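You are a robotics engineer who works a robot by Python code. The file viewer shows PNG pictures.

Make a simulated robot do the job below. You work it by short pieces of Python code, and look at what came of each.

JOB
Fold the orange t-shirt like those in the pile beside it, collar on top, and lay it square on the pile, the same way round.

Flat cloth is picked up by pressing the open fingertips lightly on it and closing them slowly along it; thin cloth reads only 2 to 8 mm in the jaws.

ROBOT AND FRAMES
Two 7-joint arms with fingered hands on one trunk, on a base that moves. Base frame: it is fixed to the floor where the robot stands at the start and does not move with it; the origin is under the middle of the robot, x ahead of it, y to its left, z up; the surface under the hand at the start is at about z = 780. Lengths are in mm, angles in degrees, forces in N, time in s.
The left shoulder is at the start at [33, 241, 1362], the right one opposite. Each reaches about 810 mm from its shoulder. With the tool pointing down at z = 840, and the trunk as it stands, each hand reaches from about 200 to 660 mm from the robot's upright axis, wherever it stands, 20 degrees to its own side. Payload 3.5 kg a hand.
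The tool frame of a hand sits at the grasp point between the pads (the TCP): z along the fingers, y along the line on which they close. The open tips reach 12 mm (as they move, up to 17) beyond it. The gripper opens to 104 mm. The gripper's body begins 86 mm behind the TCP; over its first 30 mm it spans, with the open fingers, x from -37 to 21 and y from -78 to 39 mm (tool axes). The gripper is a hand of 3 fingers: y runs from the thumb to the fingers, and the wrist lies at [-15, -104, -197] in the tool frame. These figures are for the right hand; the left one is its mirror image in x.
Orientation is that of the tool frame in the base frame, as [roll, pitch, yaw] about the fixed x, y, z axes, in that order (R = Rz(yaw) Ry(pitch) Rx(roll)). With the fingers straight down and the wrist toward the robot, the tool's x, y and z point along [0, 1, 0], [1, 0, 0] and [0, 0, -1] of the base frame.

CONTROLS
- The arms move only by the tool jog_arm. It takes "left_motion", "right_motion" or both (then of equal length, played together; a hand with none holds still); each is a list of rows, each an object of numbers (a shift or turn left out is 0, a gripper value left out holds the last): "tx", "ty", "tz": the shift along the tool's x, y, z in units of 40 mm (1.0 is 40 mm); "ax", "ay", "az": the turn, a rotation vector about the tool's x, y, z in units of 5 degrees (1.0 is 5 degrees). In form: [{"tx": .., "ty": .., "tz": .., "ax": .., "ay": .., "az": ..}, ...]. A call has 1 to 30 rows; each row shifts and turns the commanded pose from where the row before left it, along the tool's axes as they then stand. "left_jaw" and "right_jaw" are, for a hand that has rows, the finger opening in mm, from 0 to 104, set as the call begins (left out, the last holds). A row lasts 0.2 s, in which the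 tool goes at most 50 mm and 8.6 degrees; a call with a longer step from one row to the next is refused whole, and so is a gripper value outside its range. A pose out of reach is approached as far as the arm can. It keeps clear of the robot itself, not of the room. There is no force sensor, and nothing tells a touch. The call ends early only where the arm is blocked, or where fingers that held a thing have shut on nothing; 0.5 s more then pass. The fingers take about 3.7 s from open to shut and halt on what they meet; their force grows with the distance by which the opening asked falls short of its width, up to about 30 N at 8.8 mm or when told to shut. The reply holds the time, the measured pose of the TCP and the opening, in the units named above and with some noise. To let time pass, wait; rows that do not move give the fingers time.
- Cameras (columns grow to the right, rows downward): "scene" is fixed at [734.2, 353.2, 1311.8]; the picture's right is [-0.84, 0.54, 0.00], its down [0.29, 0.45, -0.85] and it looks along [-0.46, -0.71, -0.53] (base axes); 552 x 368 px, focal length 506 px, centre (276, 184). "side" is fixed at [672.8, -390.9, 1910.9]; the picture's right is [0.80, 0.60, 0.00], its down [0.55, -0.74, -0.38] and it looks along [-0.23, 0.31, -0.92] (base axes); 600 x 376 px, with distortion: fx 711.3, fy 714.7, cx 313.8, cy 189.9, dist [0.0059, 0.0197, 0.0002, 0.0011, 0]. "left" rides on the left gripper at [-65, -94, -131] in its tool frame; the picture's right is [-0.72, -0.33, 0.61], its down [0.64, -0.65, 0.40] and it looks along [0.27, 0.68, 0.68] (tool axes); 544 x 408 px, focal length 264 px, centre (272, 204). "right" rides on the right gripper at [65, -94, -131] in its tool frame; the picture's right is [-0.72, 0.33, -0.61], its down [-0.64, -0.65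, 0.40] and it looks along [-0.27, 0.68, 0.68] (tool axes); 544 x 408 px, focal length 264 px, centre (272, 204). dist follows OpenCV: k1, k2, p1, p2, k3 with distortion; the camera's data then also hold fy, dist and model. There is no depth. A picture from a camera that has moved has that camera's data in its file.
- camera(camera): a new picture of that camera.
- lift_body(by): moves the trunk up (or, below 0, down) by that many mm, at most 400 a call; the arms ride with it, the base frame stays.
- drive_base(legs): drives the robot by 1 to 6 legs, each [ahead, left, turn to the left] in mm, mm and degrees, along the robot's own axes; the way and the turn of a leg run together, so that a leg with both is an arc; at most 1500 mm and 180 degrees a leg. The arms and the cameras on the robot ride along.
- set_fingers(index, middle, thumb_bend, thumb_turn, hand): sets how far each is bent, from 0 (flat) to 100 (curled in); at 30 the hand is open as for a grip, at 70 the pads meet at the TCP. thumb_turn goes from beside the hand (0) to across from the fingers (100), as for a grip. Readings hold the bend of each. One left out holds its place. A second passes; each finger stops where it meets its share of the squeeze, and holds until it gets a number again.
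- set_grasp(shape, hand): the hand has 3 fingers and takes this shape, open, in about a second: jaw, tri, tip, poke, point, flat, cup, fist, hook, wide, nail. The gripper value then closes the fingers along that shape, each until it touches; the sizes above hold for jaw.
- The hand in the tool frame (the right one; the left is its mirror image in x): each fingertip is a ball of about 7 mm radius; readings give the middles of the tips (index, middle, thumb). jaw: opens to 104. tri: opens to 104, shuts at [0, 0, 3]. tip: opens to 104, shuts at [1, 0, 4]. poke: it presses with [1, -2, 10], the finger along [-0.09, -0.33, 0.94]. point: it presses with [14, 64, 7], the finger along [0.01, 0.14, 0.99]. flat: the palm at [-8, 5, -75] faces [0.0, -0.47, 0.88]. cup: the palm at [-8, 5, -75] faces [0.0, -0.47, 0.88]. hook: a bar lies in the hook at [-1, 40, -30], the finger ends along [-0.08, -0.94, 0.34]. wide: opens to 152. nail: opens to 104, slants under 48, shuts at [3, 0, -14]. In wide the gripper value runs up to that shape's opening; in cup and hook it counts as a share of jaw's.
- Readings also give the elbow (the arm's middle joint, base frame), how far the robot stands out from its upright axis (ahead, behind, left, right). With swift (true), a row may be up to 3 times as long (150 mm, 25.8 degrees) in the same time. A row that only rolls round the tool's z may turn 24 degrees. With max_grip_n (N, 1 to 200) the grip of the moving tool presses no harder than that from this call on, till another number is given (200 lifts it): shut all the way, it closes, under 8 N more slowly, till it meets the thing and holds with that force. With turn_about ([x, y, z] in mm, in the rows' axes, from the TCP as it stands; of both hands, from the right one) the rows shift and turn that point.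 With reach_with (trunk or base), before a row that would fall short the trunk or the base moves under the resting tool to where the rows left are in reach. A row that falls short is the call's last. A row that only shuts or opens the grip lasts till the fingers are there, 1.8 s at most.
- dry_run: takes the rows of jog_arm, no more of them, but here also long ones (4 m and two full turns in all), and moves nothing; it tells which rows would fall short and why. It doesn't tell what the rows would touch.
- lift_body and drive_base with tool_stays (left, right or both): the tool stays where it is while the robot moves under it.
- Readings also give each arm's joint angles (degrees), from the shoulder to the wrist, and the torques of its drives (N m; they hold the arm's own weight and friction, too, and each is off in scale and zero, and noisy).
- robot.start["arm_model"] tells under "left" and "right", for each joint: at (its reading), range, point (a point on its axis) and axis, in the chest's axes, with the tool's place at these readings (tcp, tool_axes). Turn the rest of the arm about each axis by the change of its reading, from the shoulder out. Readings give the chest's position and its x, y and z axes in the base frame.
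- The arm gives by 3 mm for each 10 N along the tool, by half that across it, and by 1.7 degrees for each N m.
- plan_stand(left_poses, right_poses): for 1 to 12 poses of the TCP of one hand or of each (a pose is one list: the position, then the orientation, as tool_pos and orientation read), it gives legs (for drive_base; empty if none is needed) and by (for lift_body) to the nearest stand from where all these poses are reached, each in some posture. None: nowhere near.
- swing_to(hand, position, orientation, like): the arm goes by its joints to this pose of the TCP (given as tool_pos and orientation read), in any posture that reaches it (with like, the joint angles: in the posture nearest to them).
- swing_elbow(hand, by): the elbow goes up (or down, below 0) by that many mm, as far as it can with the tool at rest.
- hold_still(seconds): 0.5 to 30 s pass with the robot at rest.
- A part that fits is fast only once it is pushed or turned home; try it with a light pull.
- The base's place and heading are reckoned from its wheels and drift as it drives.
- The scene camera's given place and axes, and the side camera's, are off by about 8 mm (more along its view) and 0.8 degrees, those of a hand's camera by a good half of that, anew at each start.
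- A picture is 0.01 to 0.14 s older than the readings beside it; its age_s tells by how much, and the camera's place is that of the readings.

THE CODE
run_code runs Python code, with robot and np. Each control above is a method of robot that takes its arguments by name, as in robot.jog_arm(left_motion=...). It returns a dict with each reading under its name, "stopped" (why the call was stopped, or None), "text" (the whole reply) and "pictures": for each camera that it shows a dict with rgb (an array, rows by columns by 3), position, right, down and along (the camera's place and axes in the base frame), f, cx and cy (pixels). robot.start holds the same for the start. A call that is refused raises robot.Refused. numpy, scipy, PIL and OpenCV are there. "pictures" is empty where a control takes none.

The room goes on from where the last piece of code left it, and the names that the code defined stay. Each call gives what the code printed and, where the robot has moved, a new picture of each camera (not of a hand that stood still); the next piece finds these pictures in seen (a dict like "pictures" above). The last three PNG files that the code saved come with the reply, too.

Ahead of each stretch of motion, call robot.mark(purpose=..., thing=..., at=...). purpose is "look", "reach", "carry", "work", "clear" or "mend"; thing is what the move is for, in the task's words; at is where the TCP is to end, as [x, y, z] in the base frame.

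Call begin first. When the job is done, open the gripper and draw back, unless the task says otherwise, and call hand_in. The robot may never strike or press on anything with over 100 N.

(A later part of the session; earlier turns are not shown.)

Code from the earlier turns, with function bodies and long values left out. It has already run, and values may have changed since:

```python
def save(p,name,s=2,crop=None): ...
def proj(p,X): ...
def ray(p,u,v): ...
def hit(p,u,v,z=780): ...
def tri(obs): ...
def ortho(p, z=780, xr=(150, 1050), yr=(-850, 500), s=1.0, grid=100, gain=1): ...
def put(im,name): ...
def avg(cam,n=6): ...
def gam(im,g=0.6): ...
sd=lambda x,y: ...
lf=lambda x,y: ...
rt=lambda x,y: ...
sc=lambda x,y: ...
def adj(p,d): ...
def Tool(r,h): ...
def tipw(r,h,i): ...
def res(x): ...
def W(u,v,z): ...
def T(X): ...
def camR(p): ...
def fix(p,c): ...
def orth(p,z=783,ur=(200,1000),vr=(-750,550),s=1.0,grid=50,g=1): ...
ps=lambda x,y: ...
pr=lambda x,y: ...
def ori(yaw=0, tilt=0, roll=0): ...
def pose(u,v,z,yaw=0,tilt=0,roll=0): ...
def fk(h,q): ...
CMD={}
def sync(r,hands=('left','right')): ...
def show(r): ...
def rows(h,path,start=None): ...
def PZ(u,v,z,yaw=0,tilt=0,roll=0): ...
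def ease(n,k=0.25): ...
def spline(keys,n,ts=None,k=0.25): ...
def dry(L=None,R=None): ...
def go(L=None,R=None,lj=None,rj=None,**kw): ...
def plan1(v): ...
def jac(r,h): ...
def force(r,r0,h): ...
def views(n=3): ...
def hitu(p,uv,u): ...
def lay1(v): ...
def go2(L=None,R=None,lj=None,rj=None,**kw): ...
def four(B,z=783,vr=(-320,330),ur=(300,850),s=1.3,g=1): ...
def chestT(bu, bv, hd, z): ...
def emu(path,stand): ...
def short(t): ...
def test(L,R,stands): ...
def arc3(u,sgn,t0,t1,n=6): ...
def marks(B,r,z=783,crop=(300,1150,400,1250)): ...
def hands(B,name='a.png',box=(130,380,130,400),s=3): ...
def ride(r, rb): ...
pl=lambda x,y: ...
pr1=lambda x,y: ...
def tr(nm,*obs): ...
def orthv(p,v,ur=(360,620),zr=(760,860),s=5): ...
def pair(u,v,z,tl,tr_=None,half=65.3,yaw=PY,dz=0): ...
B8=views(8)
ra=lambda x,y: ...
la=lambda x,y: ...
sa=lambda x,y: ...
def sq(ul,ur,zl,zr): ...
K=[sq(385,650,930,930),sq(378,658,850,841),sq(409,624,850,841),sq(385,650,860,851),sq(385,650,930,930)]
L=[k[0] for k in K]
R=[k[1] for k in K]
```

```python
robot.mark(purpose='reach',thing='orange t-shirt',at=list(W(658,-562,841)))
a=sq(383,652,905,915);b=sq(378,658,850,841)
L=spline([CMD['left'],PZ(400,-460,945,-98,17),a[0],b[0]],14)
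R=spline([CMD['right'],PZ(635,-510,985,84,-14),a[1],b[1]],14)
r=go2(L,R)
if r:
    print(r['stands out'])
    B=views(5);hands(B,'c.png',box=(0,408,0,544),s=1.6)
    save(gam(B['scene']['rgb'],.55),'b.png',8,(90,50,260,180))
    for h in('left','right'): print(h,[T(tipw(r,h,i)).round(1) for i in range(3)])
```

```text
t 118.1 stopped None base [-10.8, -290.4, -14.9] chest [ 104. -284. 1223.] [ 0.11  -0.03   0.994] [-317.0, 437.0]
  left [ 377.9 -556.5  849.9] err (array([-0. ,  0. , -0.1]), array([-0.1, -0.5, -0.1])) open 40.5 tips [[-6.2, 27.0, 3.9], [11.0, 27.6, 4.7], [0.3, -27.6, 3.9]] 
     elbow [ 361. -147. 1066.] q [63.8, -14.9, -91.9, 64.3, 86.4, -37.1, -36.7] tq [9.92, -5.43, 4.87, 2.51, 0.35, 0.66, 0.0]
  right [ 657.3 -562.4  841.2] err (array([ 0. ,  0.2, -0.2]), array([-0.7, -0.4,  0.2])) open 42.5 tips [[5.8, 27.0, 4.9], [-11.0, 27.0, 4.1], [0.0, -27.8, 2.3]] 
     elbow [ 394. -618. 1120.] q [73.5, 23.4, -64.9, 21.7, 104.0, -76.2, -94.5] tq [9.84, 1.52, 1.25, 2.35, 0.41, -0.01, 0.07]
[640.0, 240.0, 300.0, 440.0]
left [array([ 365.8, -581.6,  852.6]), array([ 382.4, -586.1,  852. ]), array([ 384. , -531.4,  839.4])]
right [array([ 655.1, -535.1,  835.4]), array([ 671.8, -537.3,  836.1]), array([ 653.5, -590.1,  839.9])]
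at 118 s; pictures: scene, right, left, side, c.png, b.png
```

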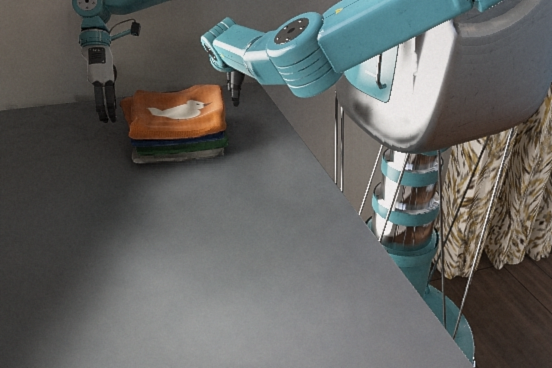

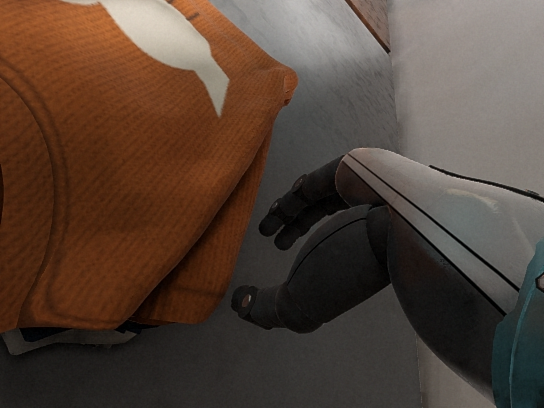

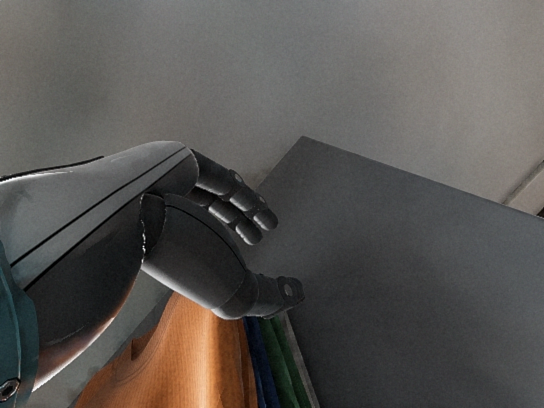

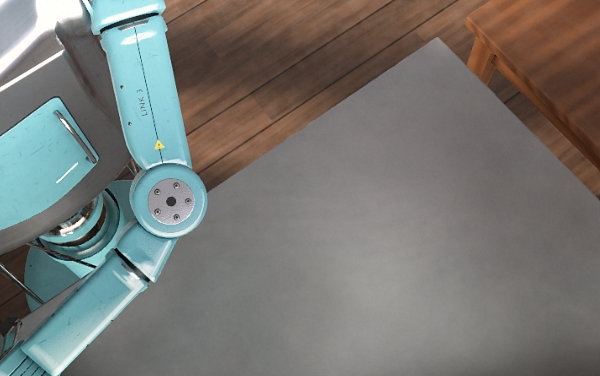

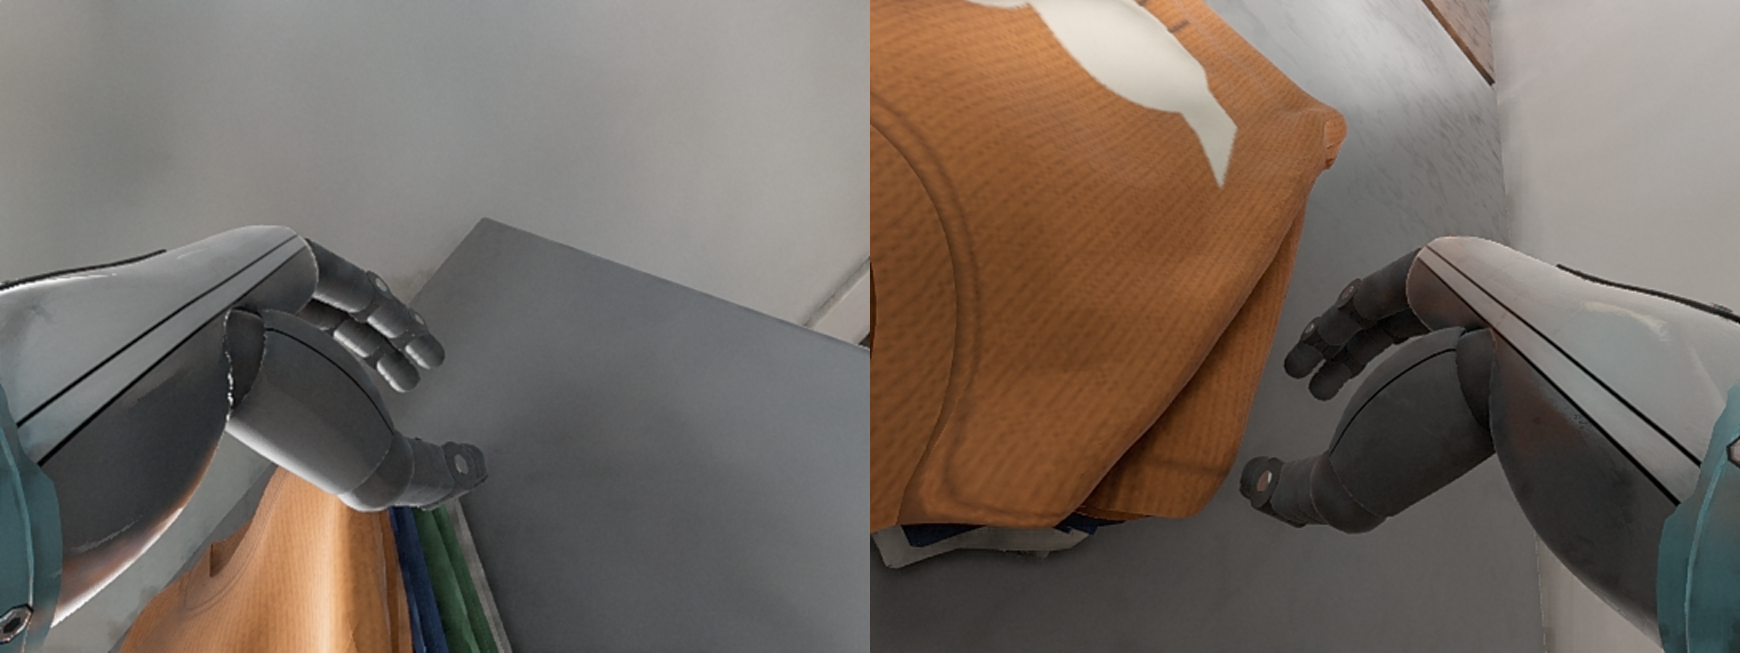

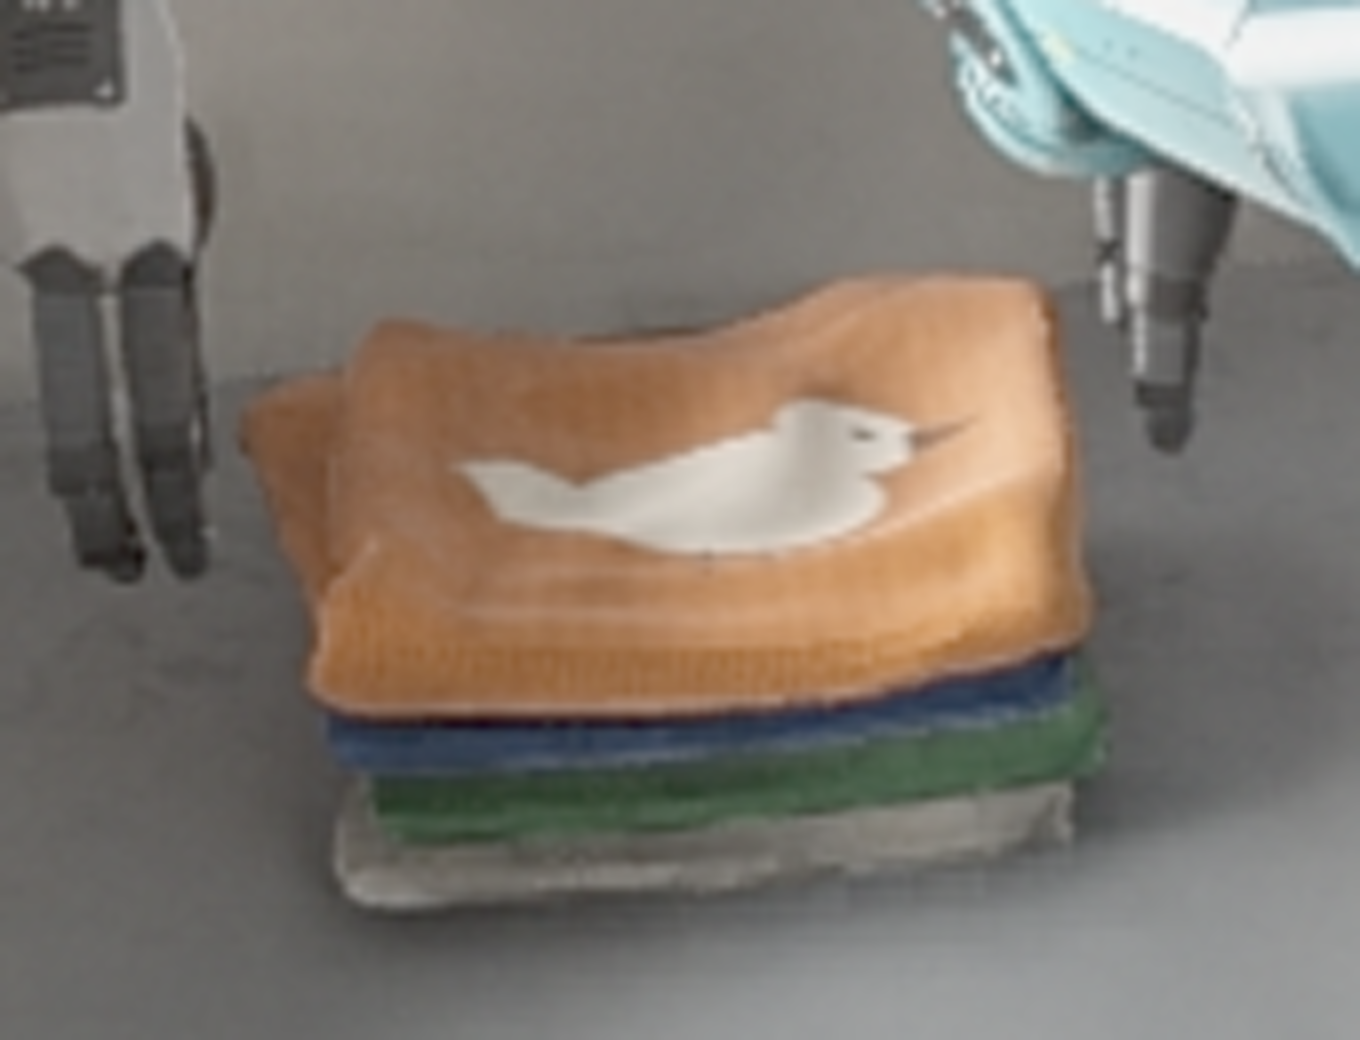

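```python
robot.mark(purpose='work',thing='orange t-shirt',at=list(W(624,-562,843)))
r0=r
b=sq(413,625,850,843)
L=spline([CMD['left'],b[0]],8);R=spline([CMD['right'],b[1]],8)
r=go2(L,R)
if r:
    print([force(r,r0,h) for h in('left','right')])
    B=views(5);hands(B,'c.png',box=(0,408,0,544),s=1.6)
    save(gam(B['scene']['rgb'],.55),'b.png',8,(90,50,260,180))
    put(orth(B['right'],852,(390,670),(-700,-340),3,grid=20,g=.6),'a.png')
```

```text
t 120.1 stopped None base [-10.8, -290.3, -14.9] chest [ 104. -283. 1223.] [ 0.11  -0.029  0.994] [-317.0, 437.0]
  left [ 411.9 -556.   850.6] err (array([-0. , -0.2, -0.3]), array([-1.1,  0. ,  0.6])) open 40.5 tips [[-6.2, 27.0, 3.9], [11.0, 27.6, 4.7], [-3.4, -28.2, 2.8]] 
     elbow [ 357. -160. 1070.] q [63.4, -17.4, -86.9, 54.5, 92.6, -41.3, -48.2] tq [11.77, -4.24, 4.8, 2.14, -0.23, 1.0, -0.16]
  right [ 626.4 -561.5  844.6] err (array([ 0. , -0.1,  0. ]), array([1.4, 0.5, 1.6])) open 31.0 tips [[4.5, 23.8, 4.2], [-11.0, 21.2, 4.7], [-1.1, -21.2, 3.4]] 
     elbow [ 356. -685. 1109.] q [68.1, 37.2, -67.8, 50.1, 105.5, -70.2, -81.0] tq [7.07, 2.52, 2.07, 2.41, 0.5, -1.33, 0.17]
[array([-2.3, -1.7, -1.6]), array([ 6. ,  0.9, -1.1])]
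at 121 s; pictures: scene, right, left, side, c.png, b.png, a.png
```

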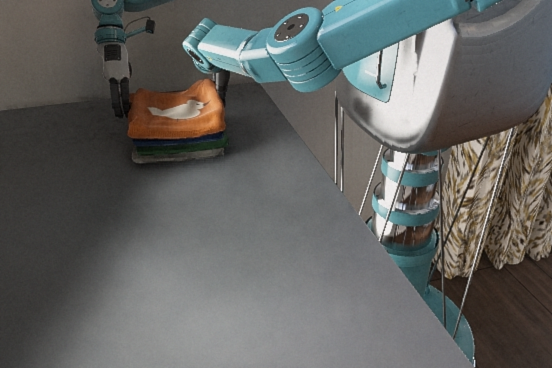

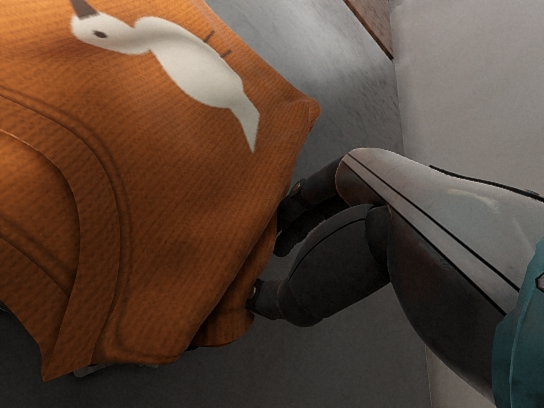

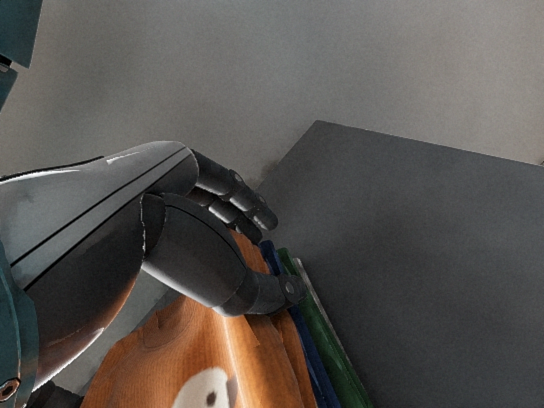

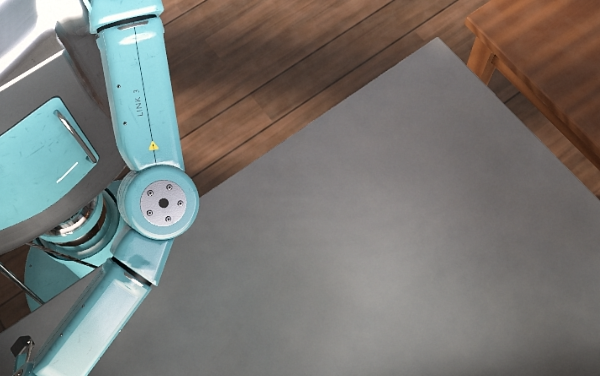

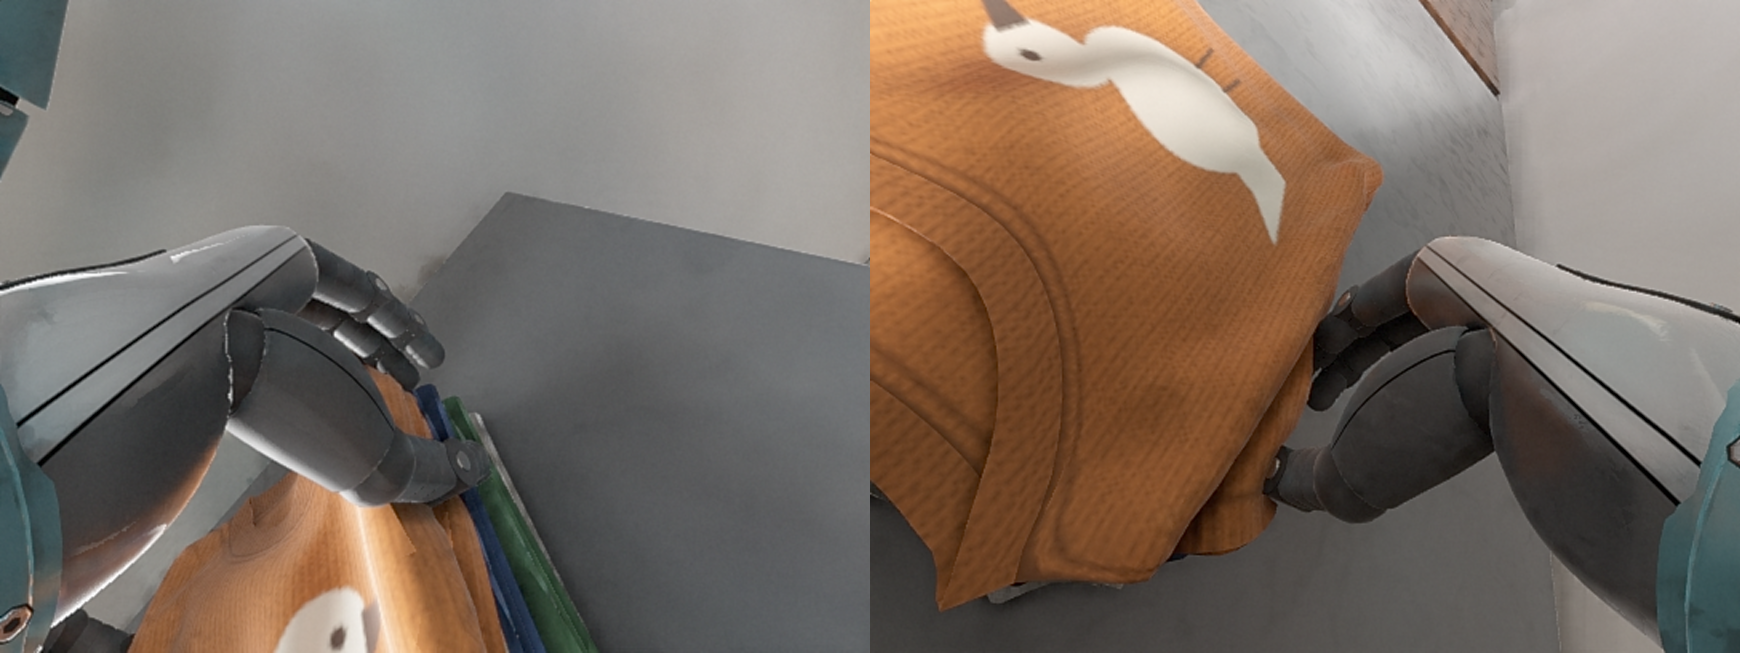

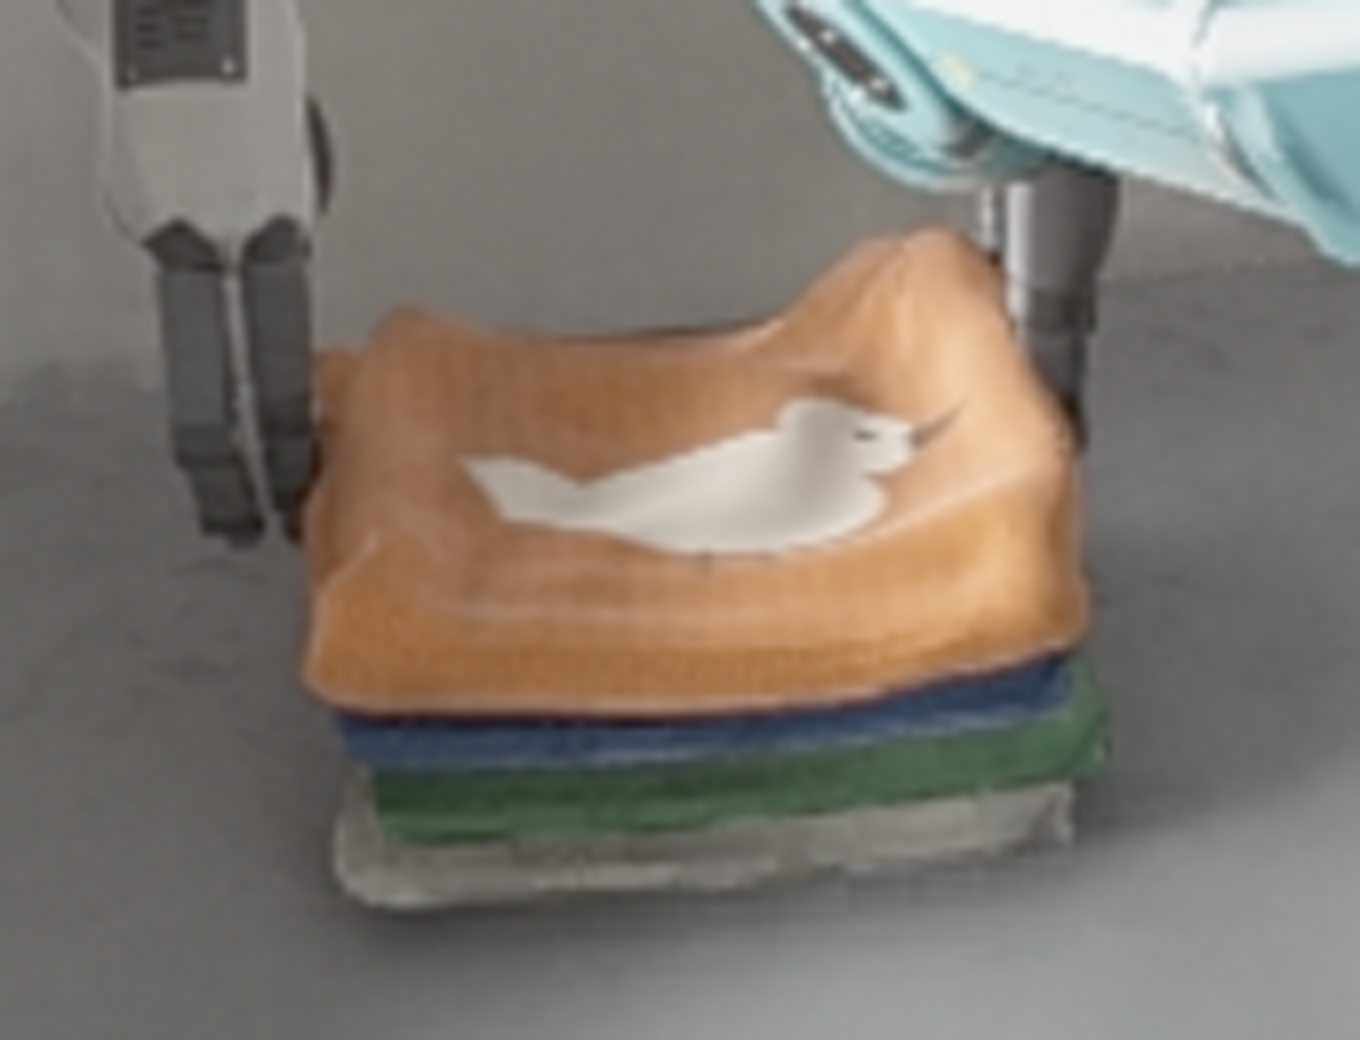

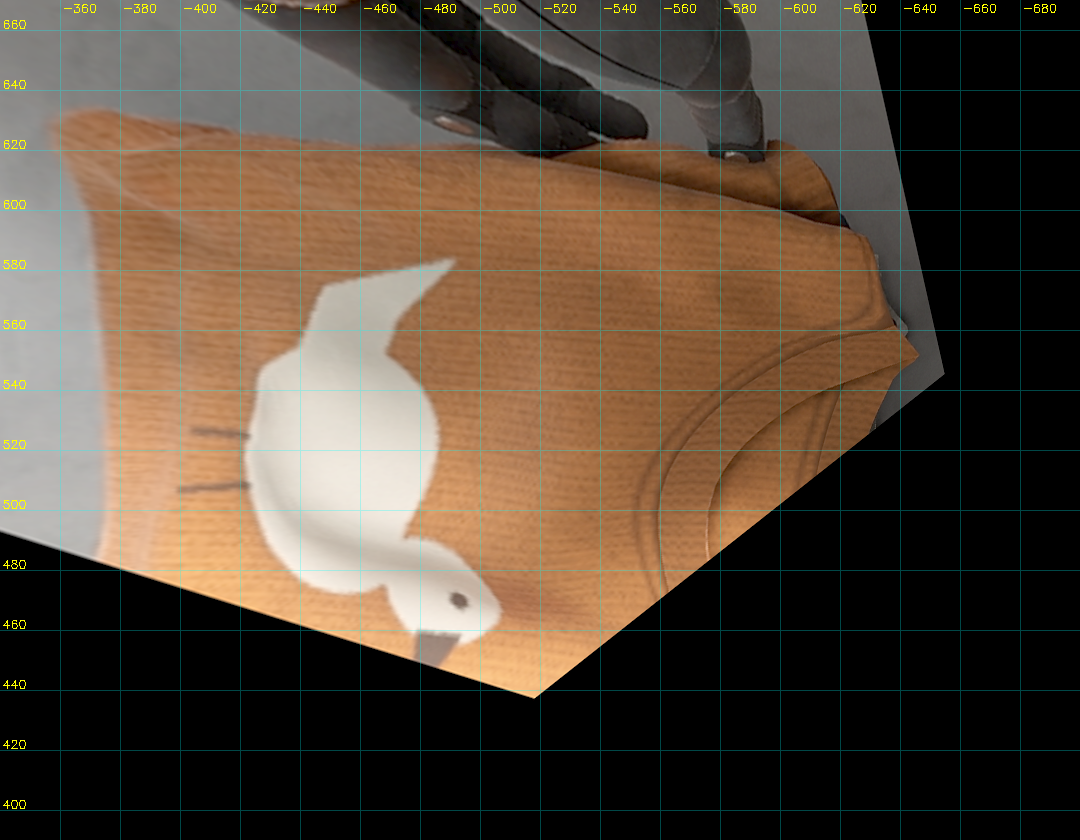

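```python
robot.mark(purpose='clear',thing='orange t-shirt',at=list(W(645,-562,900)))
a=sq(392,646,853,847);b=sq(385,648,895,905)
L=spline([CMD['left'],a[0],b[0]],8);R=spline([CMD['right'],a[1],b[1]],8)
r=go2(L,R)
if r:
    B=views(6);hands(B,'c.png',box=(0,408,0,544),s=1.6)
    save(gam(B['scene']['rgb'],.55),'b.png',8,(90,50,260,180))
    put(orth(B['right'],855,(390,670),(-700,-340),3,grid=20,g=.6),'a.png')
```

```text
t 122.8 stopped None base [-10.8, -290.4, -14.9] chest [ 104. -284. 1223.] [ 0.11  -0.029  0.994] [-317.0, 437.0]
  left [ 384.6 -555.9  895.1] err (array([ 0.1,  0. , -0.1]), array([-0.4,  0.1,  0.1])) open 39.5 tips [[-6.2, 27.0, 3.9], [11.0, 27.6, 4.7], [0.5, -28.5, 3.1]] 
     elbow [ 377. -141. 1089.] q [69.1, -13.7, -89.9, 69.6, 86.0, -40.0, -30.6] tq [10.28, -4.03, 5.94, 2.16, 0.31, 0.65, 0.03]
  right [ 647.5 -562.4  905.7] err (array([ 0. , -0.1,  0. ]), array([-0.5, -0.4,  0.7])) open 39.0 tips [[5.6, 27.2, 3.8], [-10.9, 26.3, 3.6], [-0.3, -27.3, 3.1]] 
     elbow [ 371. -678. 1136.] q [74.8, 35.9, -66.1, 47.7, 104.2, -76.9, -78.2] tq [9.41, 1.23, 3.18, 1.65, 0.57, 0.0, 0.02]
at 123 s; pictures: scene, right, left, side, c.png, b.png, a.png
```

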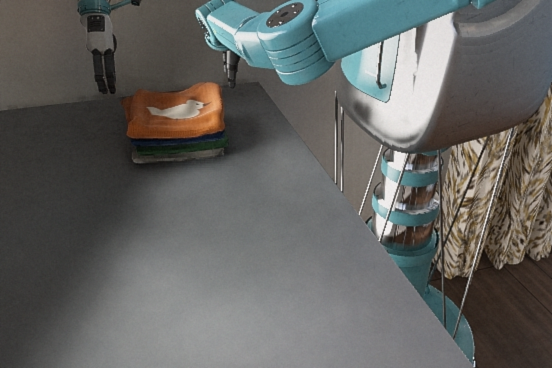

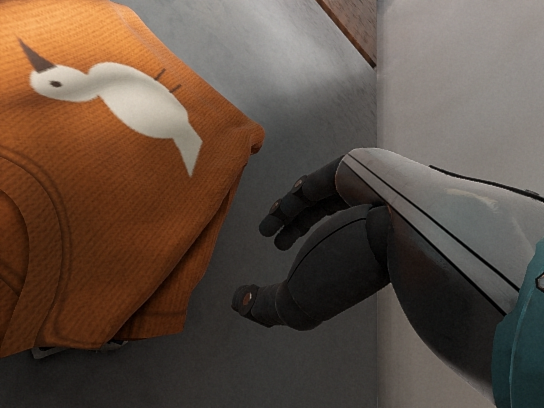

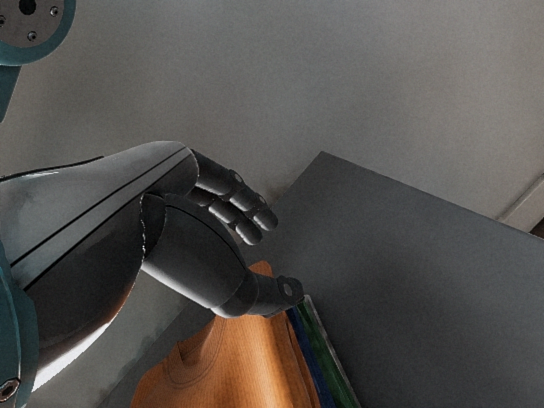

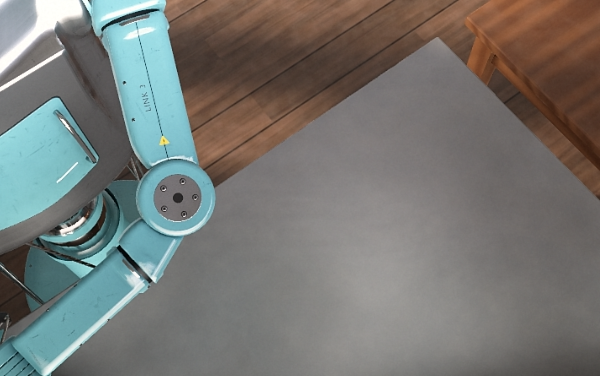

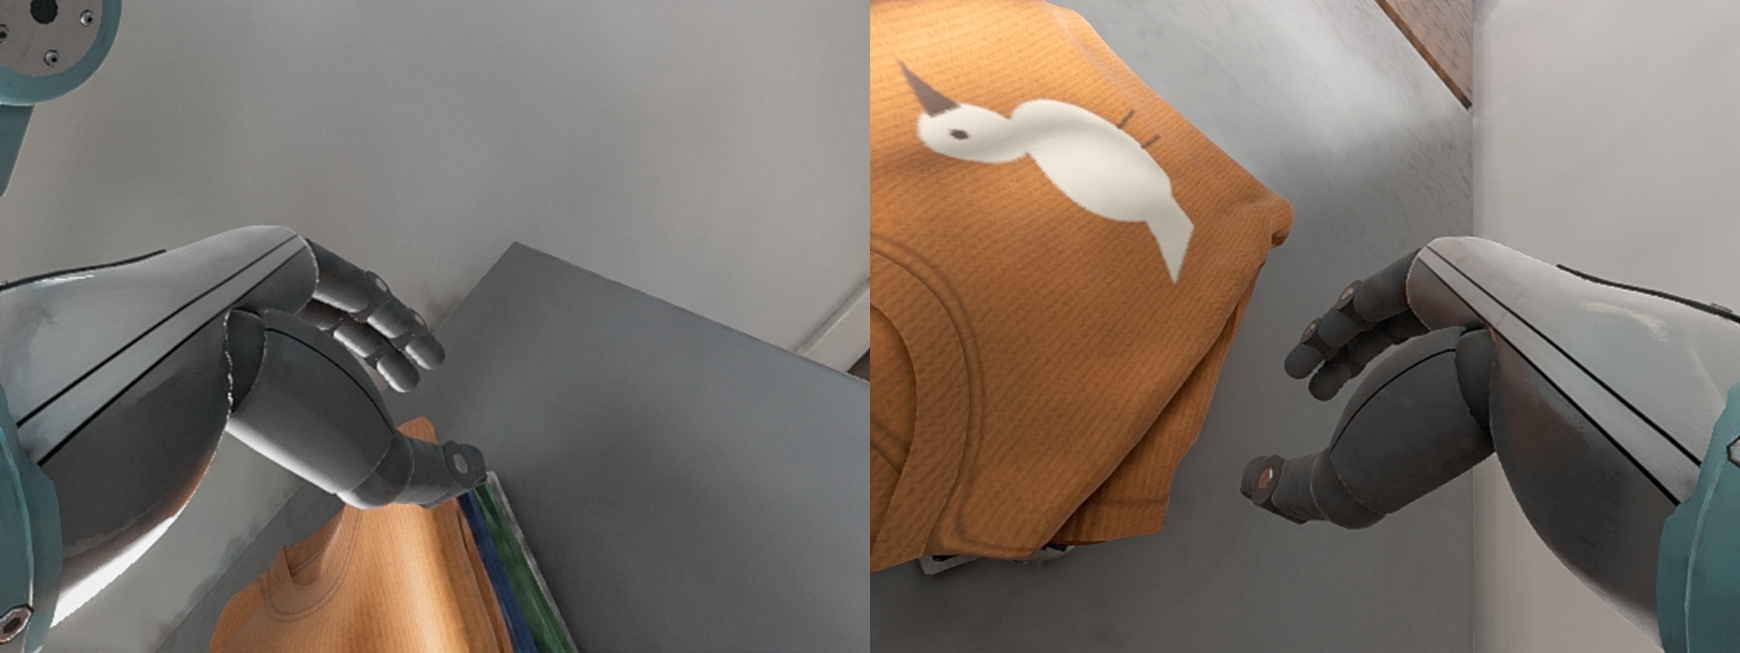

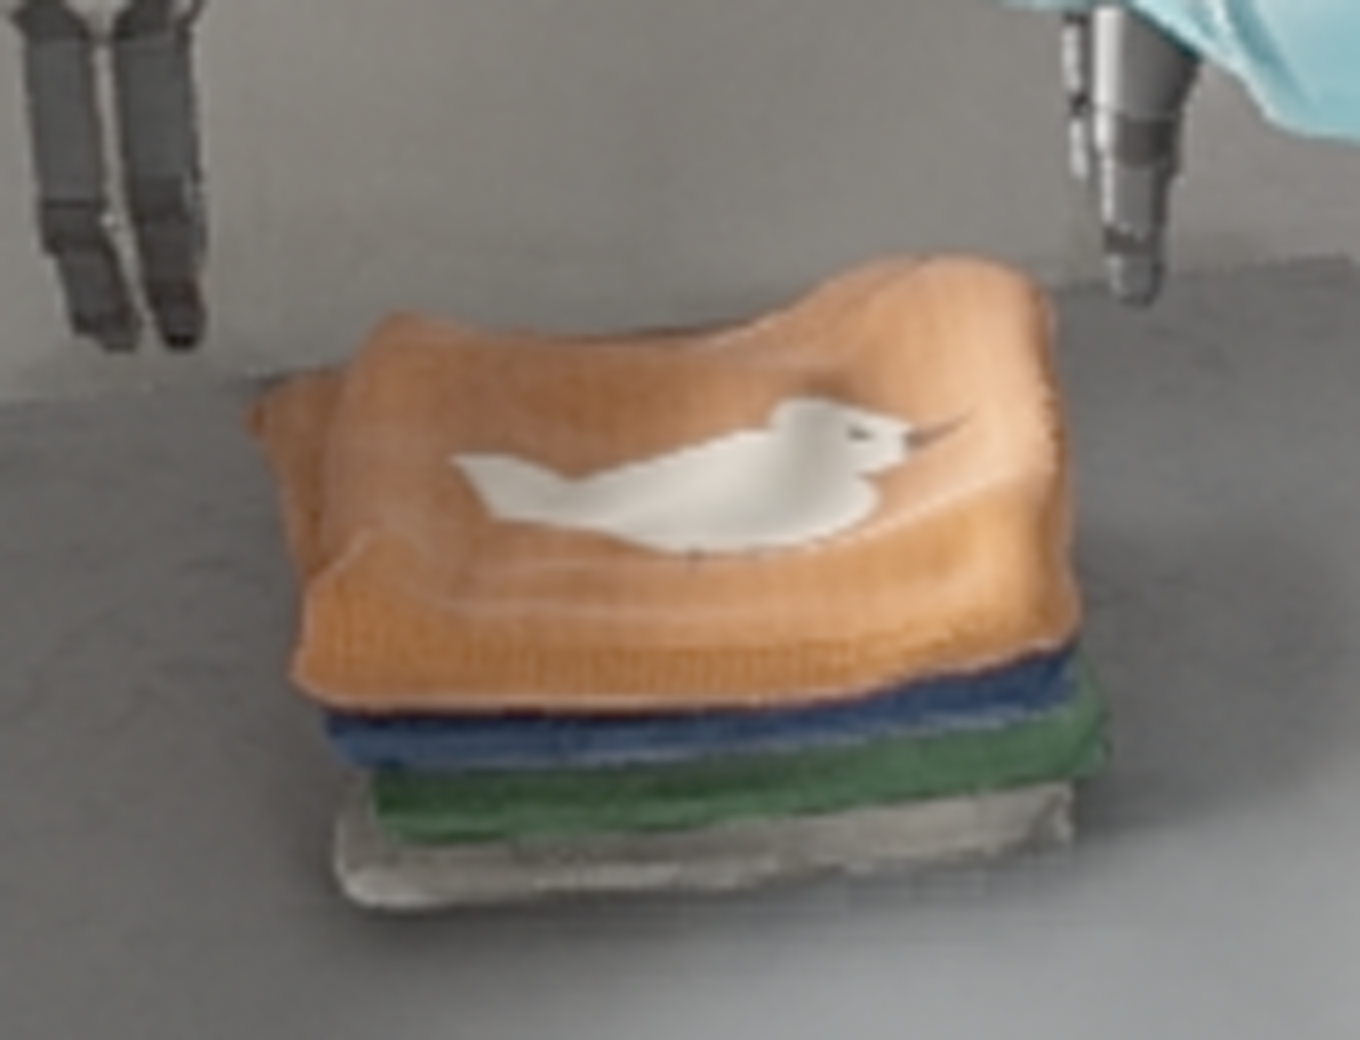

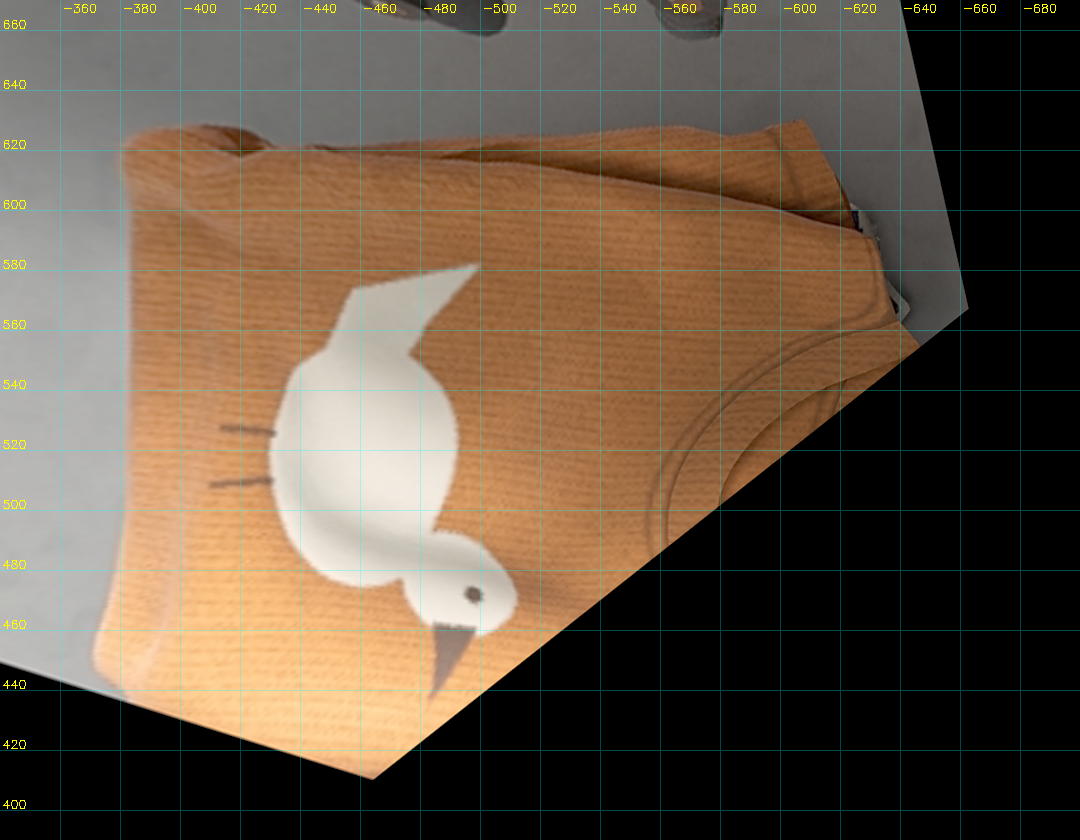

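```python
B9=views(8)
robot.mark(purpose='mend',thing='orange t-shirt',at=list(W(594,-588,858)))
r=robot.swing_elbow(hand='right',by=-70);show(r);print(r['stands out'],r['text'][-200:])
L=spline([CMD['left'],PZ(385,-500,930,-100,15),PZ(392,-420,955,-95,15)],8)
R=spline([CMD['right'],PZ(630,-566,903,55,0)],8)
r=go2(L,R,rj=26);print(r['stands out'])
```

```text
t 124.4 stopped None base [-10.8, -290.4, -14.9] chest [ 104. -284. 1223.] [ 0.11  -0.029  0.994] [-317.0, 437.0]
  left [ 384.7 -555.8  894.9] err (array([ 0.1,  0. , -0.1]), array([-0.3,  0.2, -0.1])) open 39.5 tips [[-6.2, 27.0, 3.9], [11.0, 27.6, 4.7], [0.5, -28.5, 3.1]] 
     elbow [ 377. -141. 1089.] q [69.1, -13.7, -89.9, 69.5, 86.1, -40.0, -30.7] tq [10.54, -4.16, 5.49, 2.36, 0.25, 0.71, 0.0]
  right [ 647.9 -561.9  905.6] err (array([-0.1, -0. , -0. ]), array([-0.1,  0.1,  0.6])) open 39.0 tips [[5.6, 27.2, 3.8], [-10.9, 26.3, 3.6], [-0.3, -27.3, 3.1]] 
     elbow [ 372. -627. 1081.] q [61.4, 21.7, -14.5, 47.4, 60.0, -96.5, -81.0] tq [9.64, 2.26, 1.3, 5.39, 0.61, 0.11, 0.06]
[630.0, 240.0, 300.0, 430.0] heading: [-10.8, -290.4, -14.9]
stands out: [630.0, 240.0, 300.0, 430.0]
chest position: [25.8, -300.8, 1223.2]
chest axes: [[0.9598, -0.2564, -0.1139], [0.2581, 0.9661, 0.0], [0.11, -0.0294, 0.9935]]
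t 126.6 stopped None base [-10.8, -290.4, -14.9] chest [ 104. -283. 1224.] [ 0.11  -0.029  0.994] [-317.0, 437.0]
  left [ 391.6 -419.6  955.6] err (array([0.2, 0.3, 0.1]), array([-0.4,  0.4,  0.6])) open 39.5 tips [[-6.2, 27.0, 3.9], [11.0, 27.6, 4.7], [0.5, -28.5, 3.1]] 
     elbow [ 402.   10. 1116.] q [75.8, 15.1, -88.2, 108.2, 73.2, -41.0, -4.6] tq [11.79, -1.77, 6.09, 1.73, 0.13, 0.69, 0.0]
  right [ 630.1 -565.9  903.5] err (array([ 0.1,  0. , -0. ]), array([0.1, 0.1, 0.5])) open 26.0 tips [[6.3, 19.5, 3.8], [-11.5, 19.9, 4.3], [0.1, -20.8, 3.0]] 
     elbow [ 316. -644. 1019.] q [43.9, 24.1, -5.2, 75.9, 53.9, -89.7, -50.0] tq [8.32, 2.74, 1.54, 5.23, 0.48, 0.3, 0.02]
[620.0, 240.0, 340.0, 430.0]
at 127 s; pictures: scene, right, left, side
```

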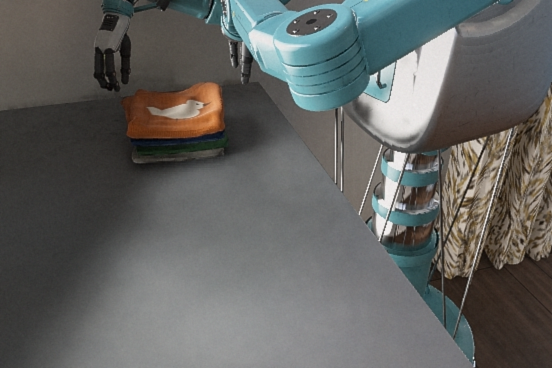

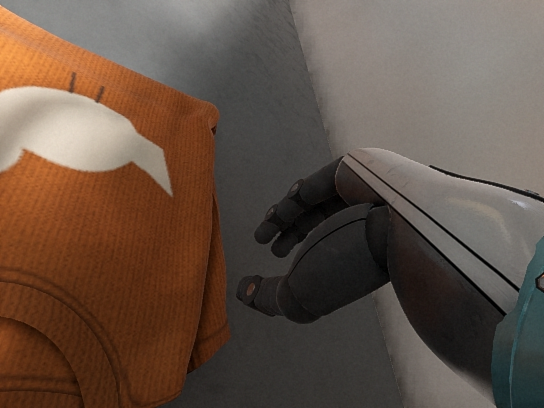

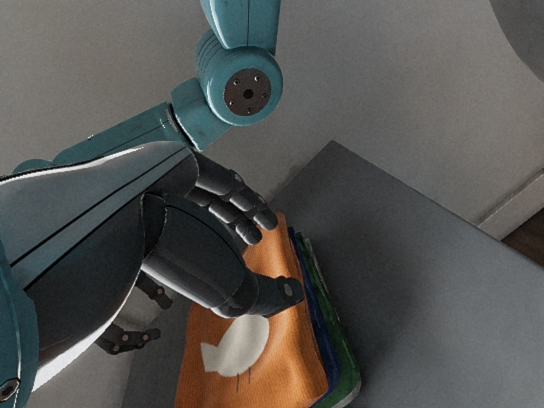

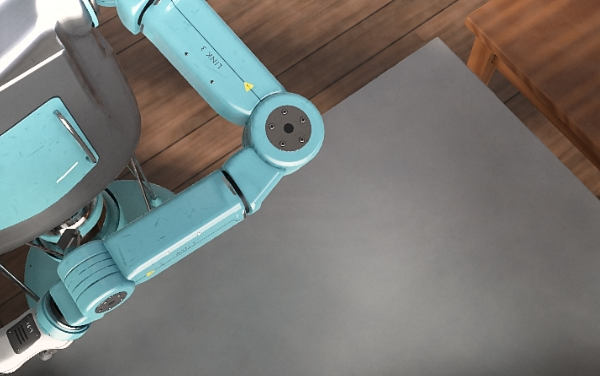

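```python
import inspect
B10=views(4)
print(B10.keys())
save(gam(B10['scene']['rgb'],0.8),'a.png',8,(90,50,260,180))
save(gam(B10['right']['rgb'],0.8),'b.png',2)
save(gam(B10['side']['rgb'],0.8),'c.png',2)
```

```text
dict_keys(['scene', 'side', 'left', 'right'])
at 127 s; pictures: a.png, b.png, c.png
```

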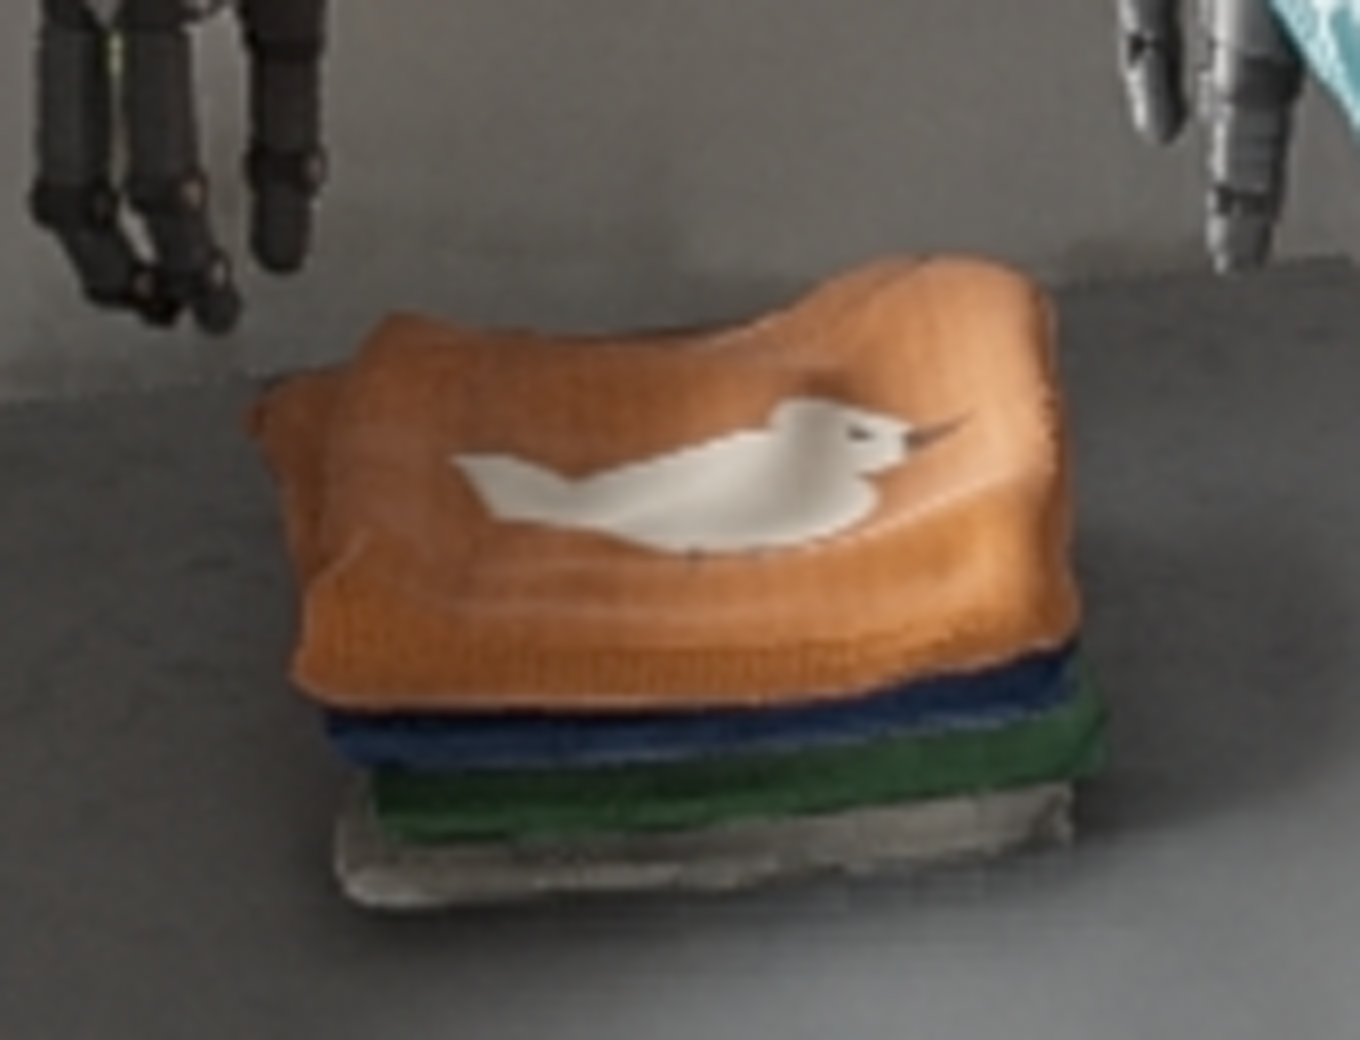

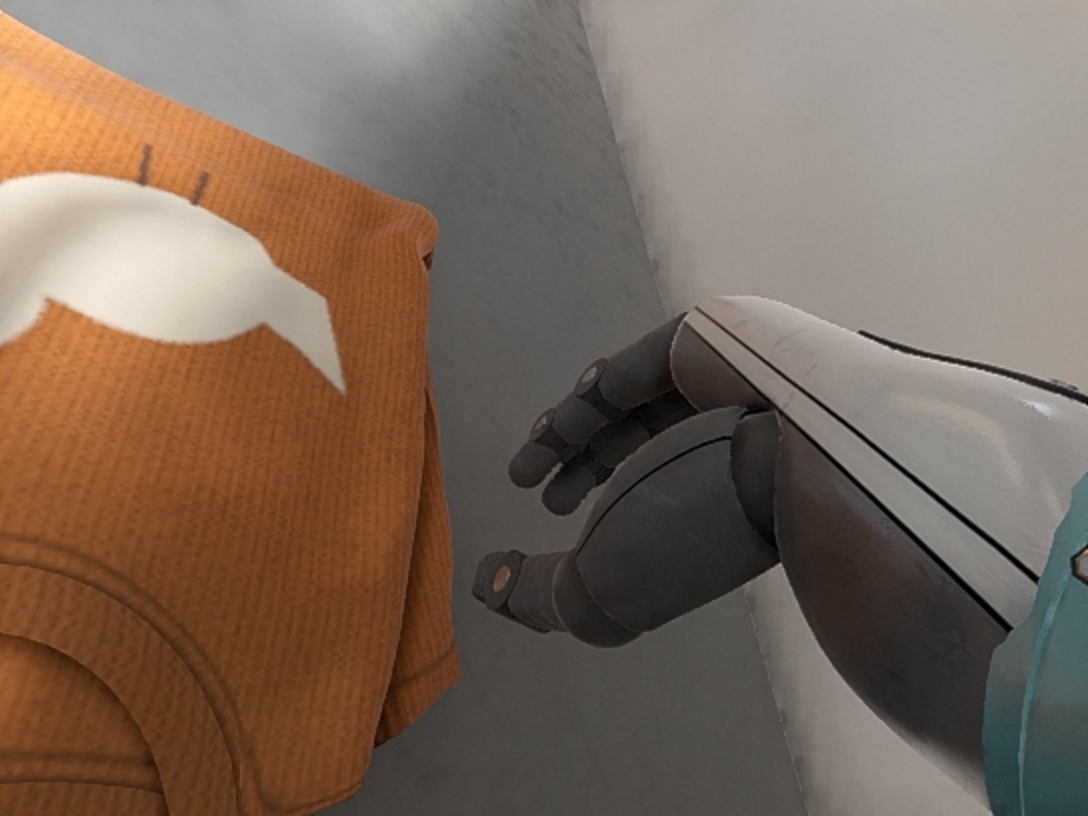

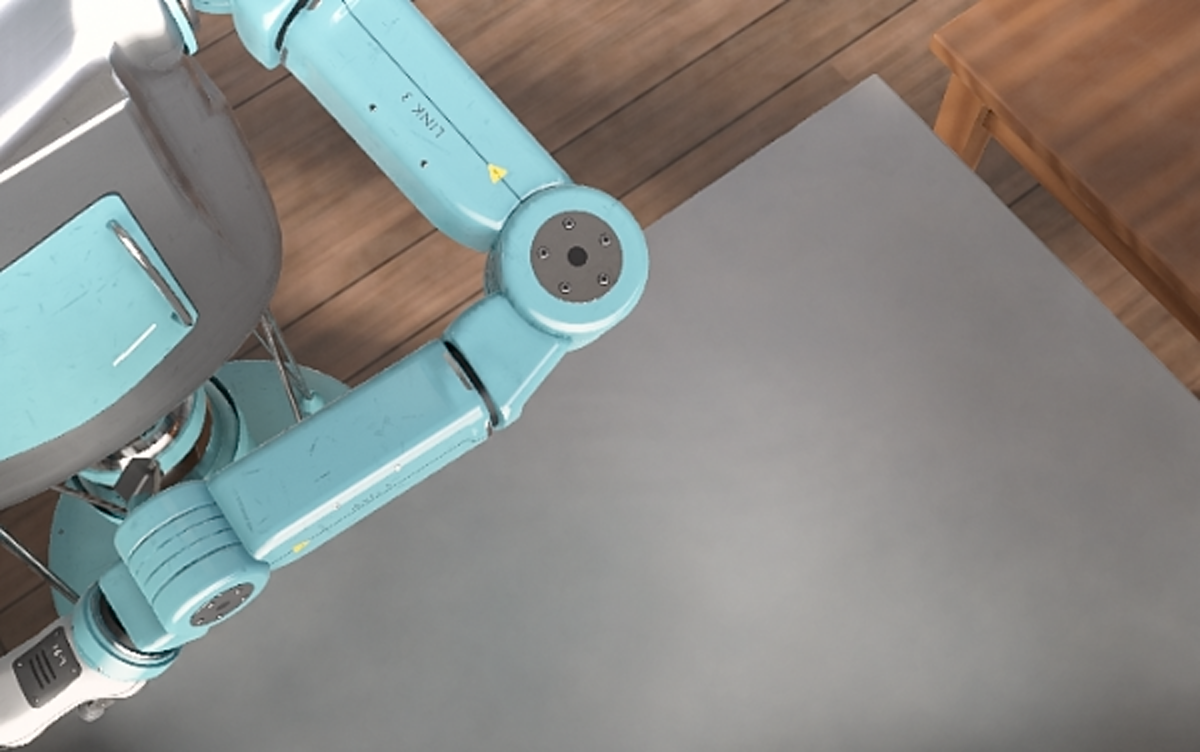

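```python
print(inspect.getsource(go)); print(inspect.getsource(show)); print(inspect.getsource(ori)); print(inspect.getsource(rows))
r=robot.camera(camera='right')
show(r)
print(T(CMD['right'][0]),T(CMD['left'][0]))
print(r['right_fingertips'], r['right_joints'] if 'right_joints' in r else [k for k in r.keys()])
```

```text
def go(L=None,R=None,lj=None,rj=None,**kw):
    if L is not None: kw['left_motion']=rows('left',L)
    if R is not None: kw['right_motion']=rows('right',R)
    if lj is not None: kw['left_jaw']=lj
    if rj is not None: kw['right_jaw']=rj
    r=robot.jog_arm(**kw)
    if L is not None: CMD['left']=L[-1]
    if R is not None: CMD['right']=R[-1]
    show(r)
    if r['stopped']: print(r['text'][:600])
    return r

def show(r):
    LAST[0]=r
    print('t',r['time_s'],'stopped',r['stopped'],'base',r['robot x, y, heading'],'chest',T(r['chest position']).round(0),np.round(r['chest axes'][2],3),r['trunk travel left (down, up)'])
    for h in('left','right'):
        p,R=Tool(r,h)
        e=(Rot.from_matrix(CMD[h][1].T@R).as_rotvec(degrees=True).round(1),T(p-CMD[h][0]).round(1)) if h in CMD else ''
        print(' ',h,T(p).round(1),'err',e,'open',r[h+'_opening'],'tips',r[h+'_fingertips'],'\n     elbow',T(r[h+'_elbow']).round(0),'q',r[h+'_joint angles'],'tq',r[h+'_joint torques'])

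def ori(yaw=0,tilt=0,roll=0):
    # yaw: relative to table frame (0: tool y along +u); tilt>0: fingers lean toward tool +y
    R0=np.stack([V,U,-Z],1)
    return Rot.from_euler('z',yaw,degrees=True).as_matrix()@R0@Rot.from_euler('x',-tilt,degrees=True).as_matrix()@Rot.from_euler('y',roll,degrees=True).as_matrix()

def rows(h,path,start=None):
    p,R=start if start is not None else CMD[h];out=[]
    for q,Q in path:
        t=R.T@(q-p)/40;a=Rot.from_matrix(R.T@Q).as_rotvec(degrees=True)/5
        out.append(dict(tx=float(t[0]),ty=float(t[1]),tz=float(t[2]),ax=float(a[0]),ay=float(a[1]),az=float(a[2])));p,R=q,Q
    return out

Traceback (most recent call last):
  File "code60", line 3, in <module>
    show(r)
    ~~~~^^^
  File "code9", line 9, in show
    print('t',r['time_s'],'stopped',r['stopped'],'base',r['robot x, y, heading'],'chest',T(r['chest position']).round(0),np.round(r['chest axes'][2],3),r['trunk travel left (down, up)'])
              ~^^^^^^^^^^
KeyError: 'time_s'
at 127 s; pictures: none, as the robot has not moved
```

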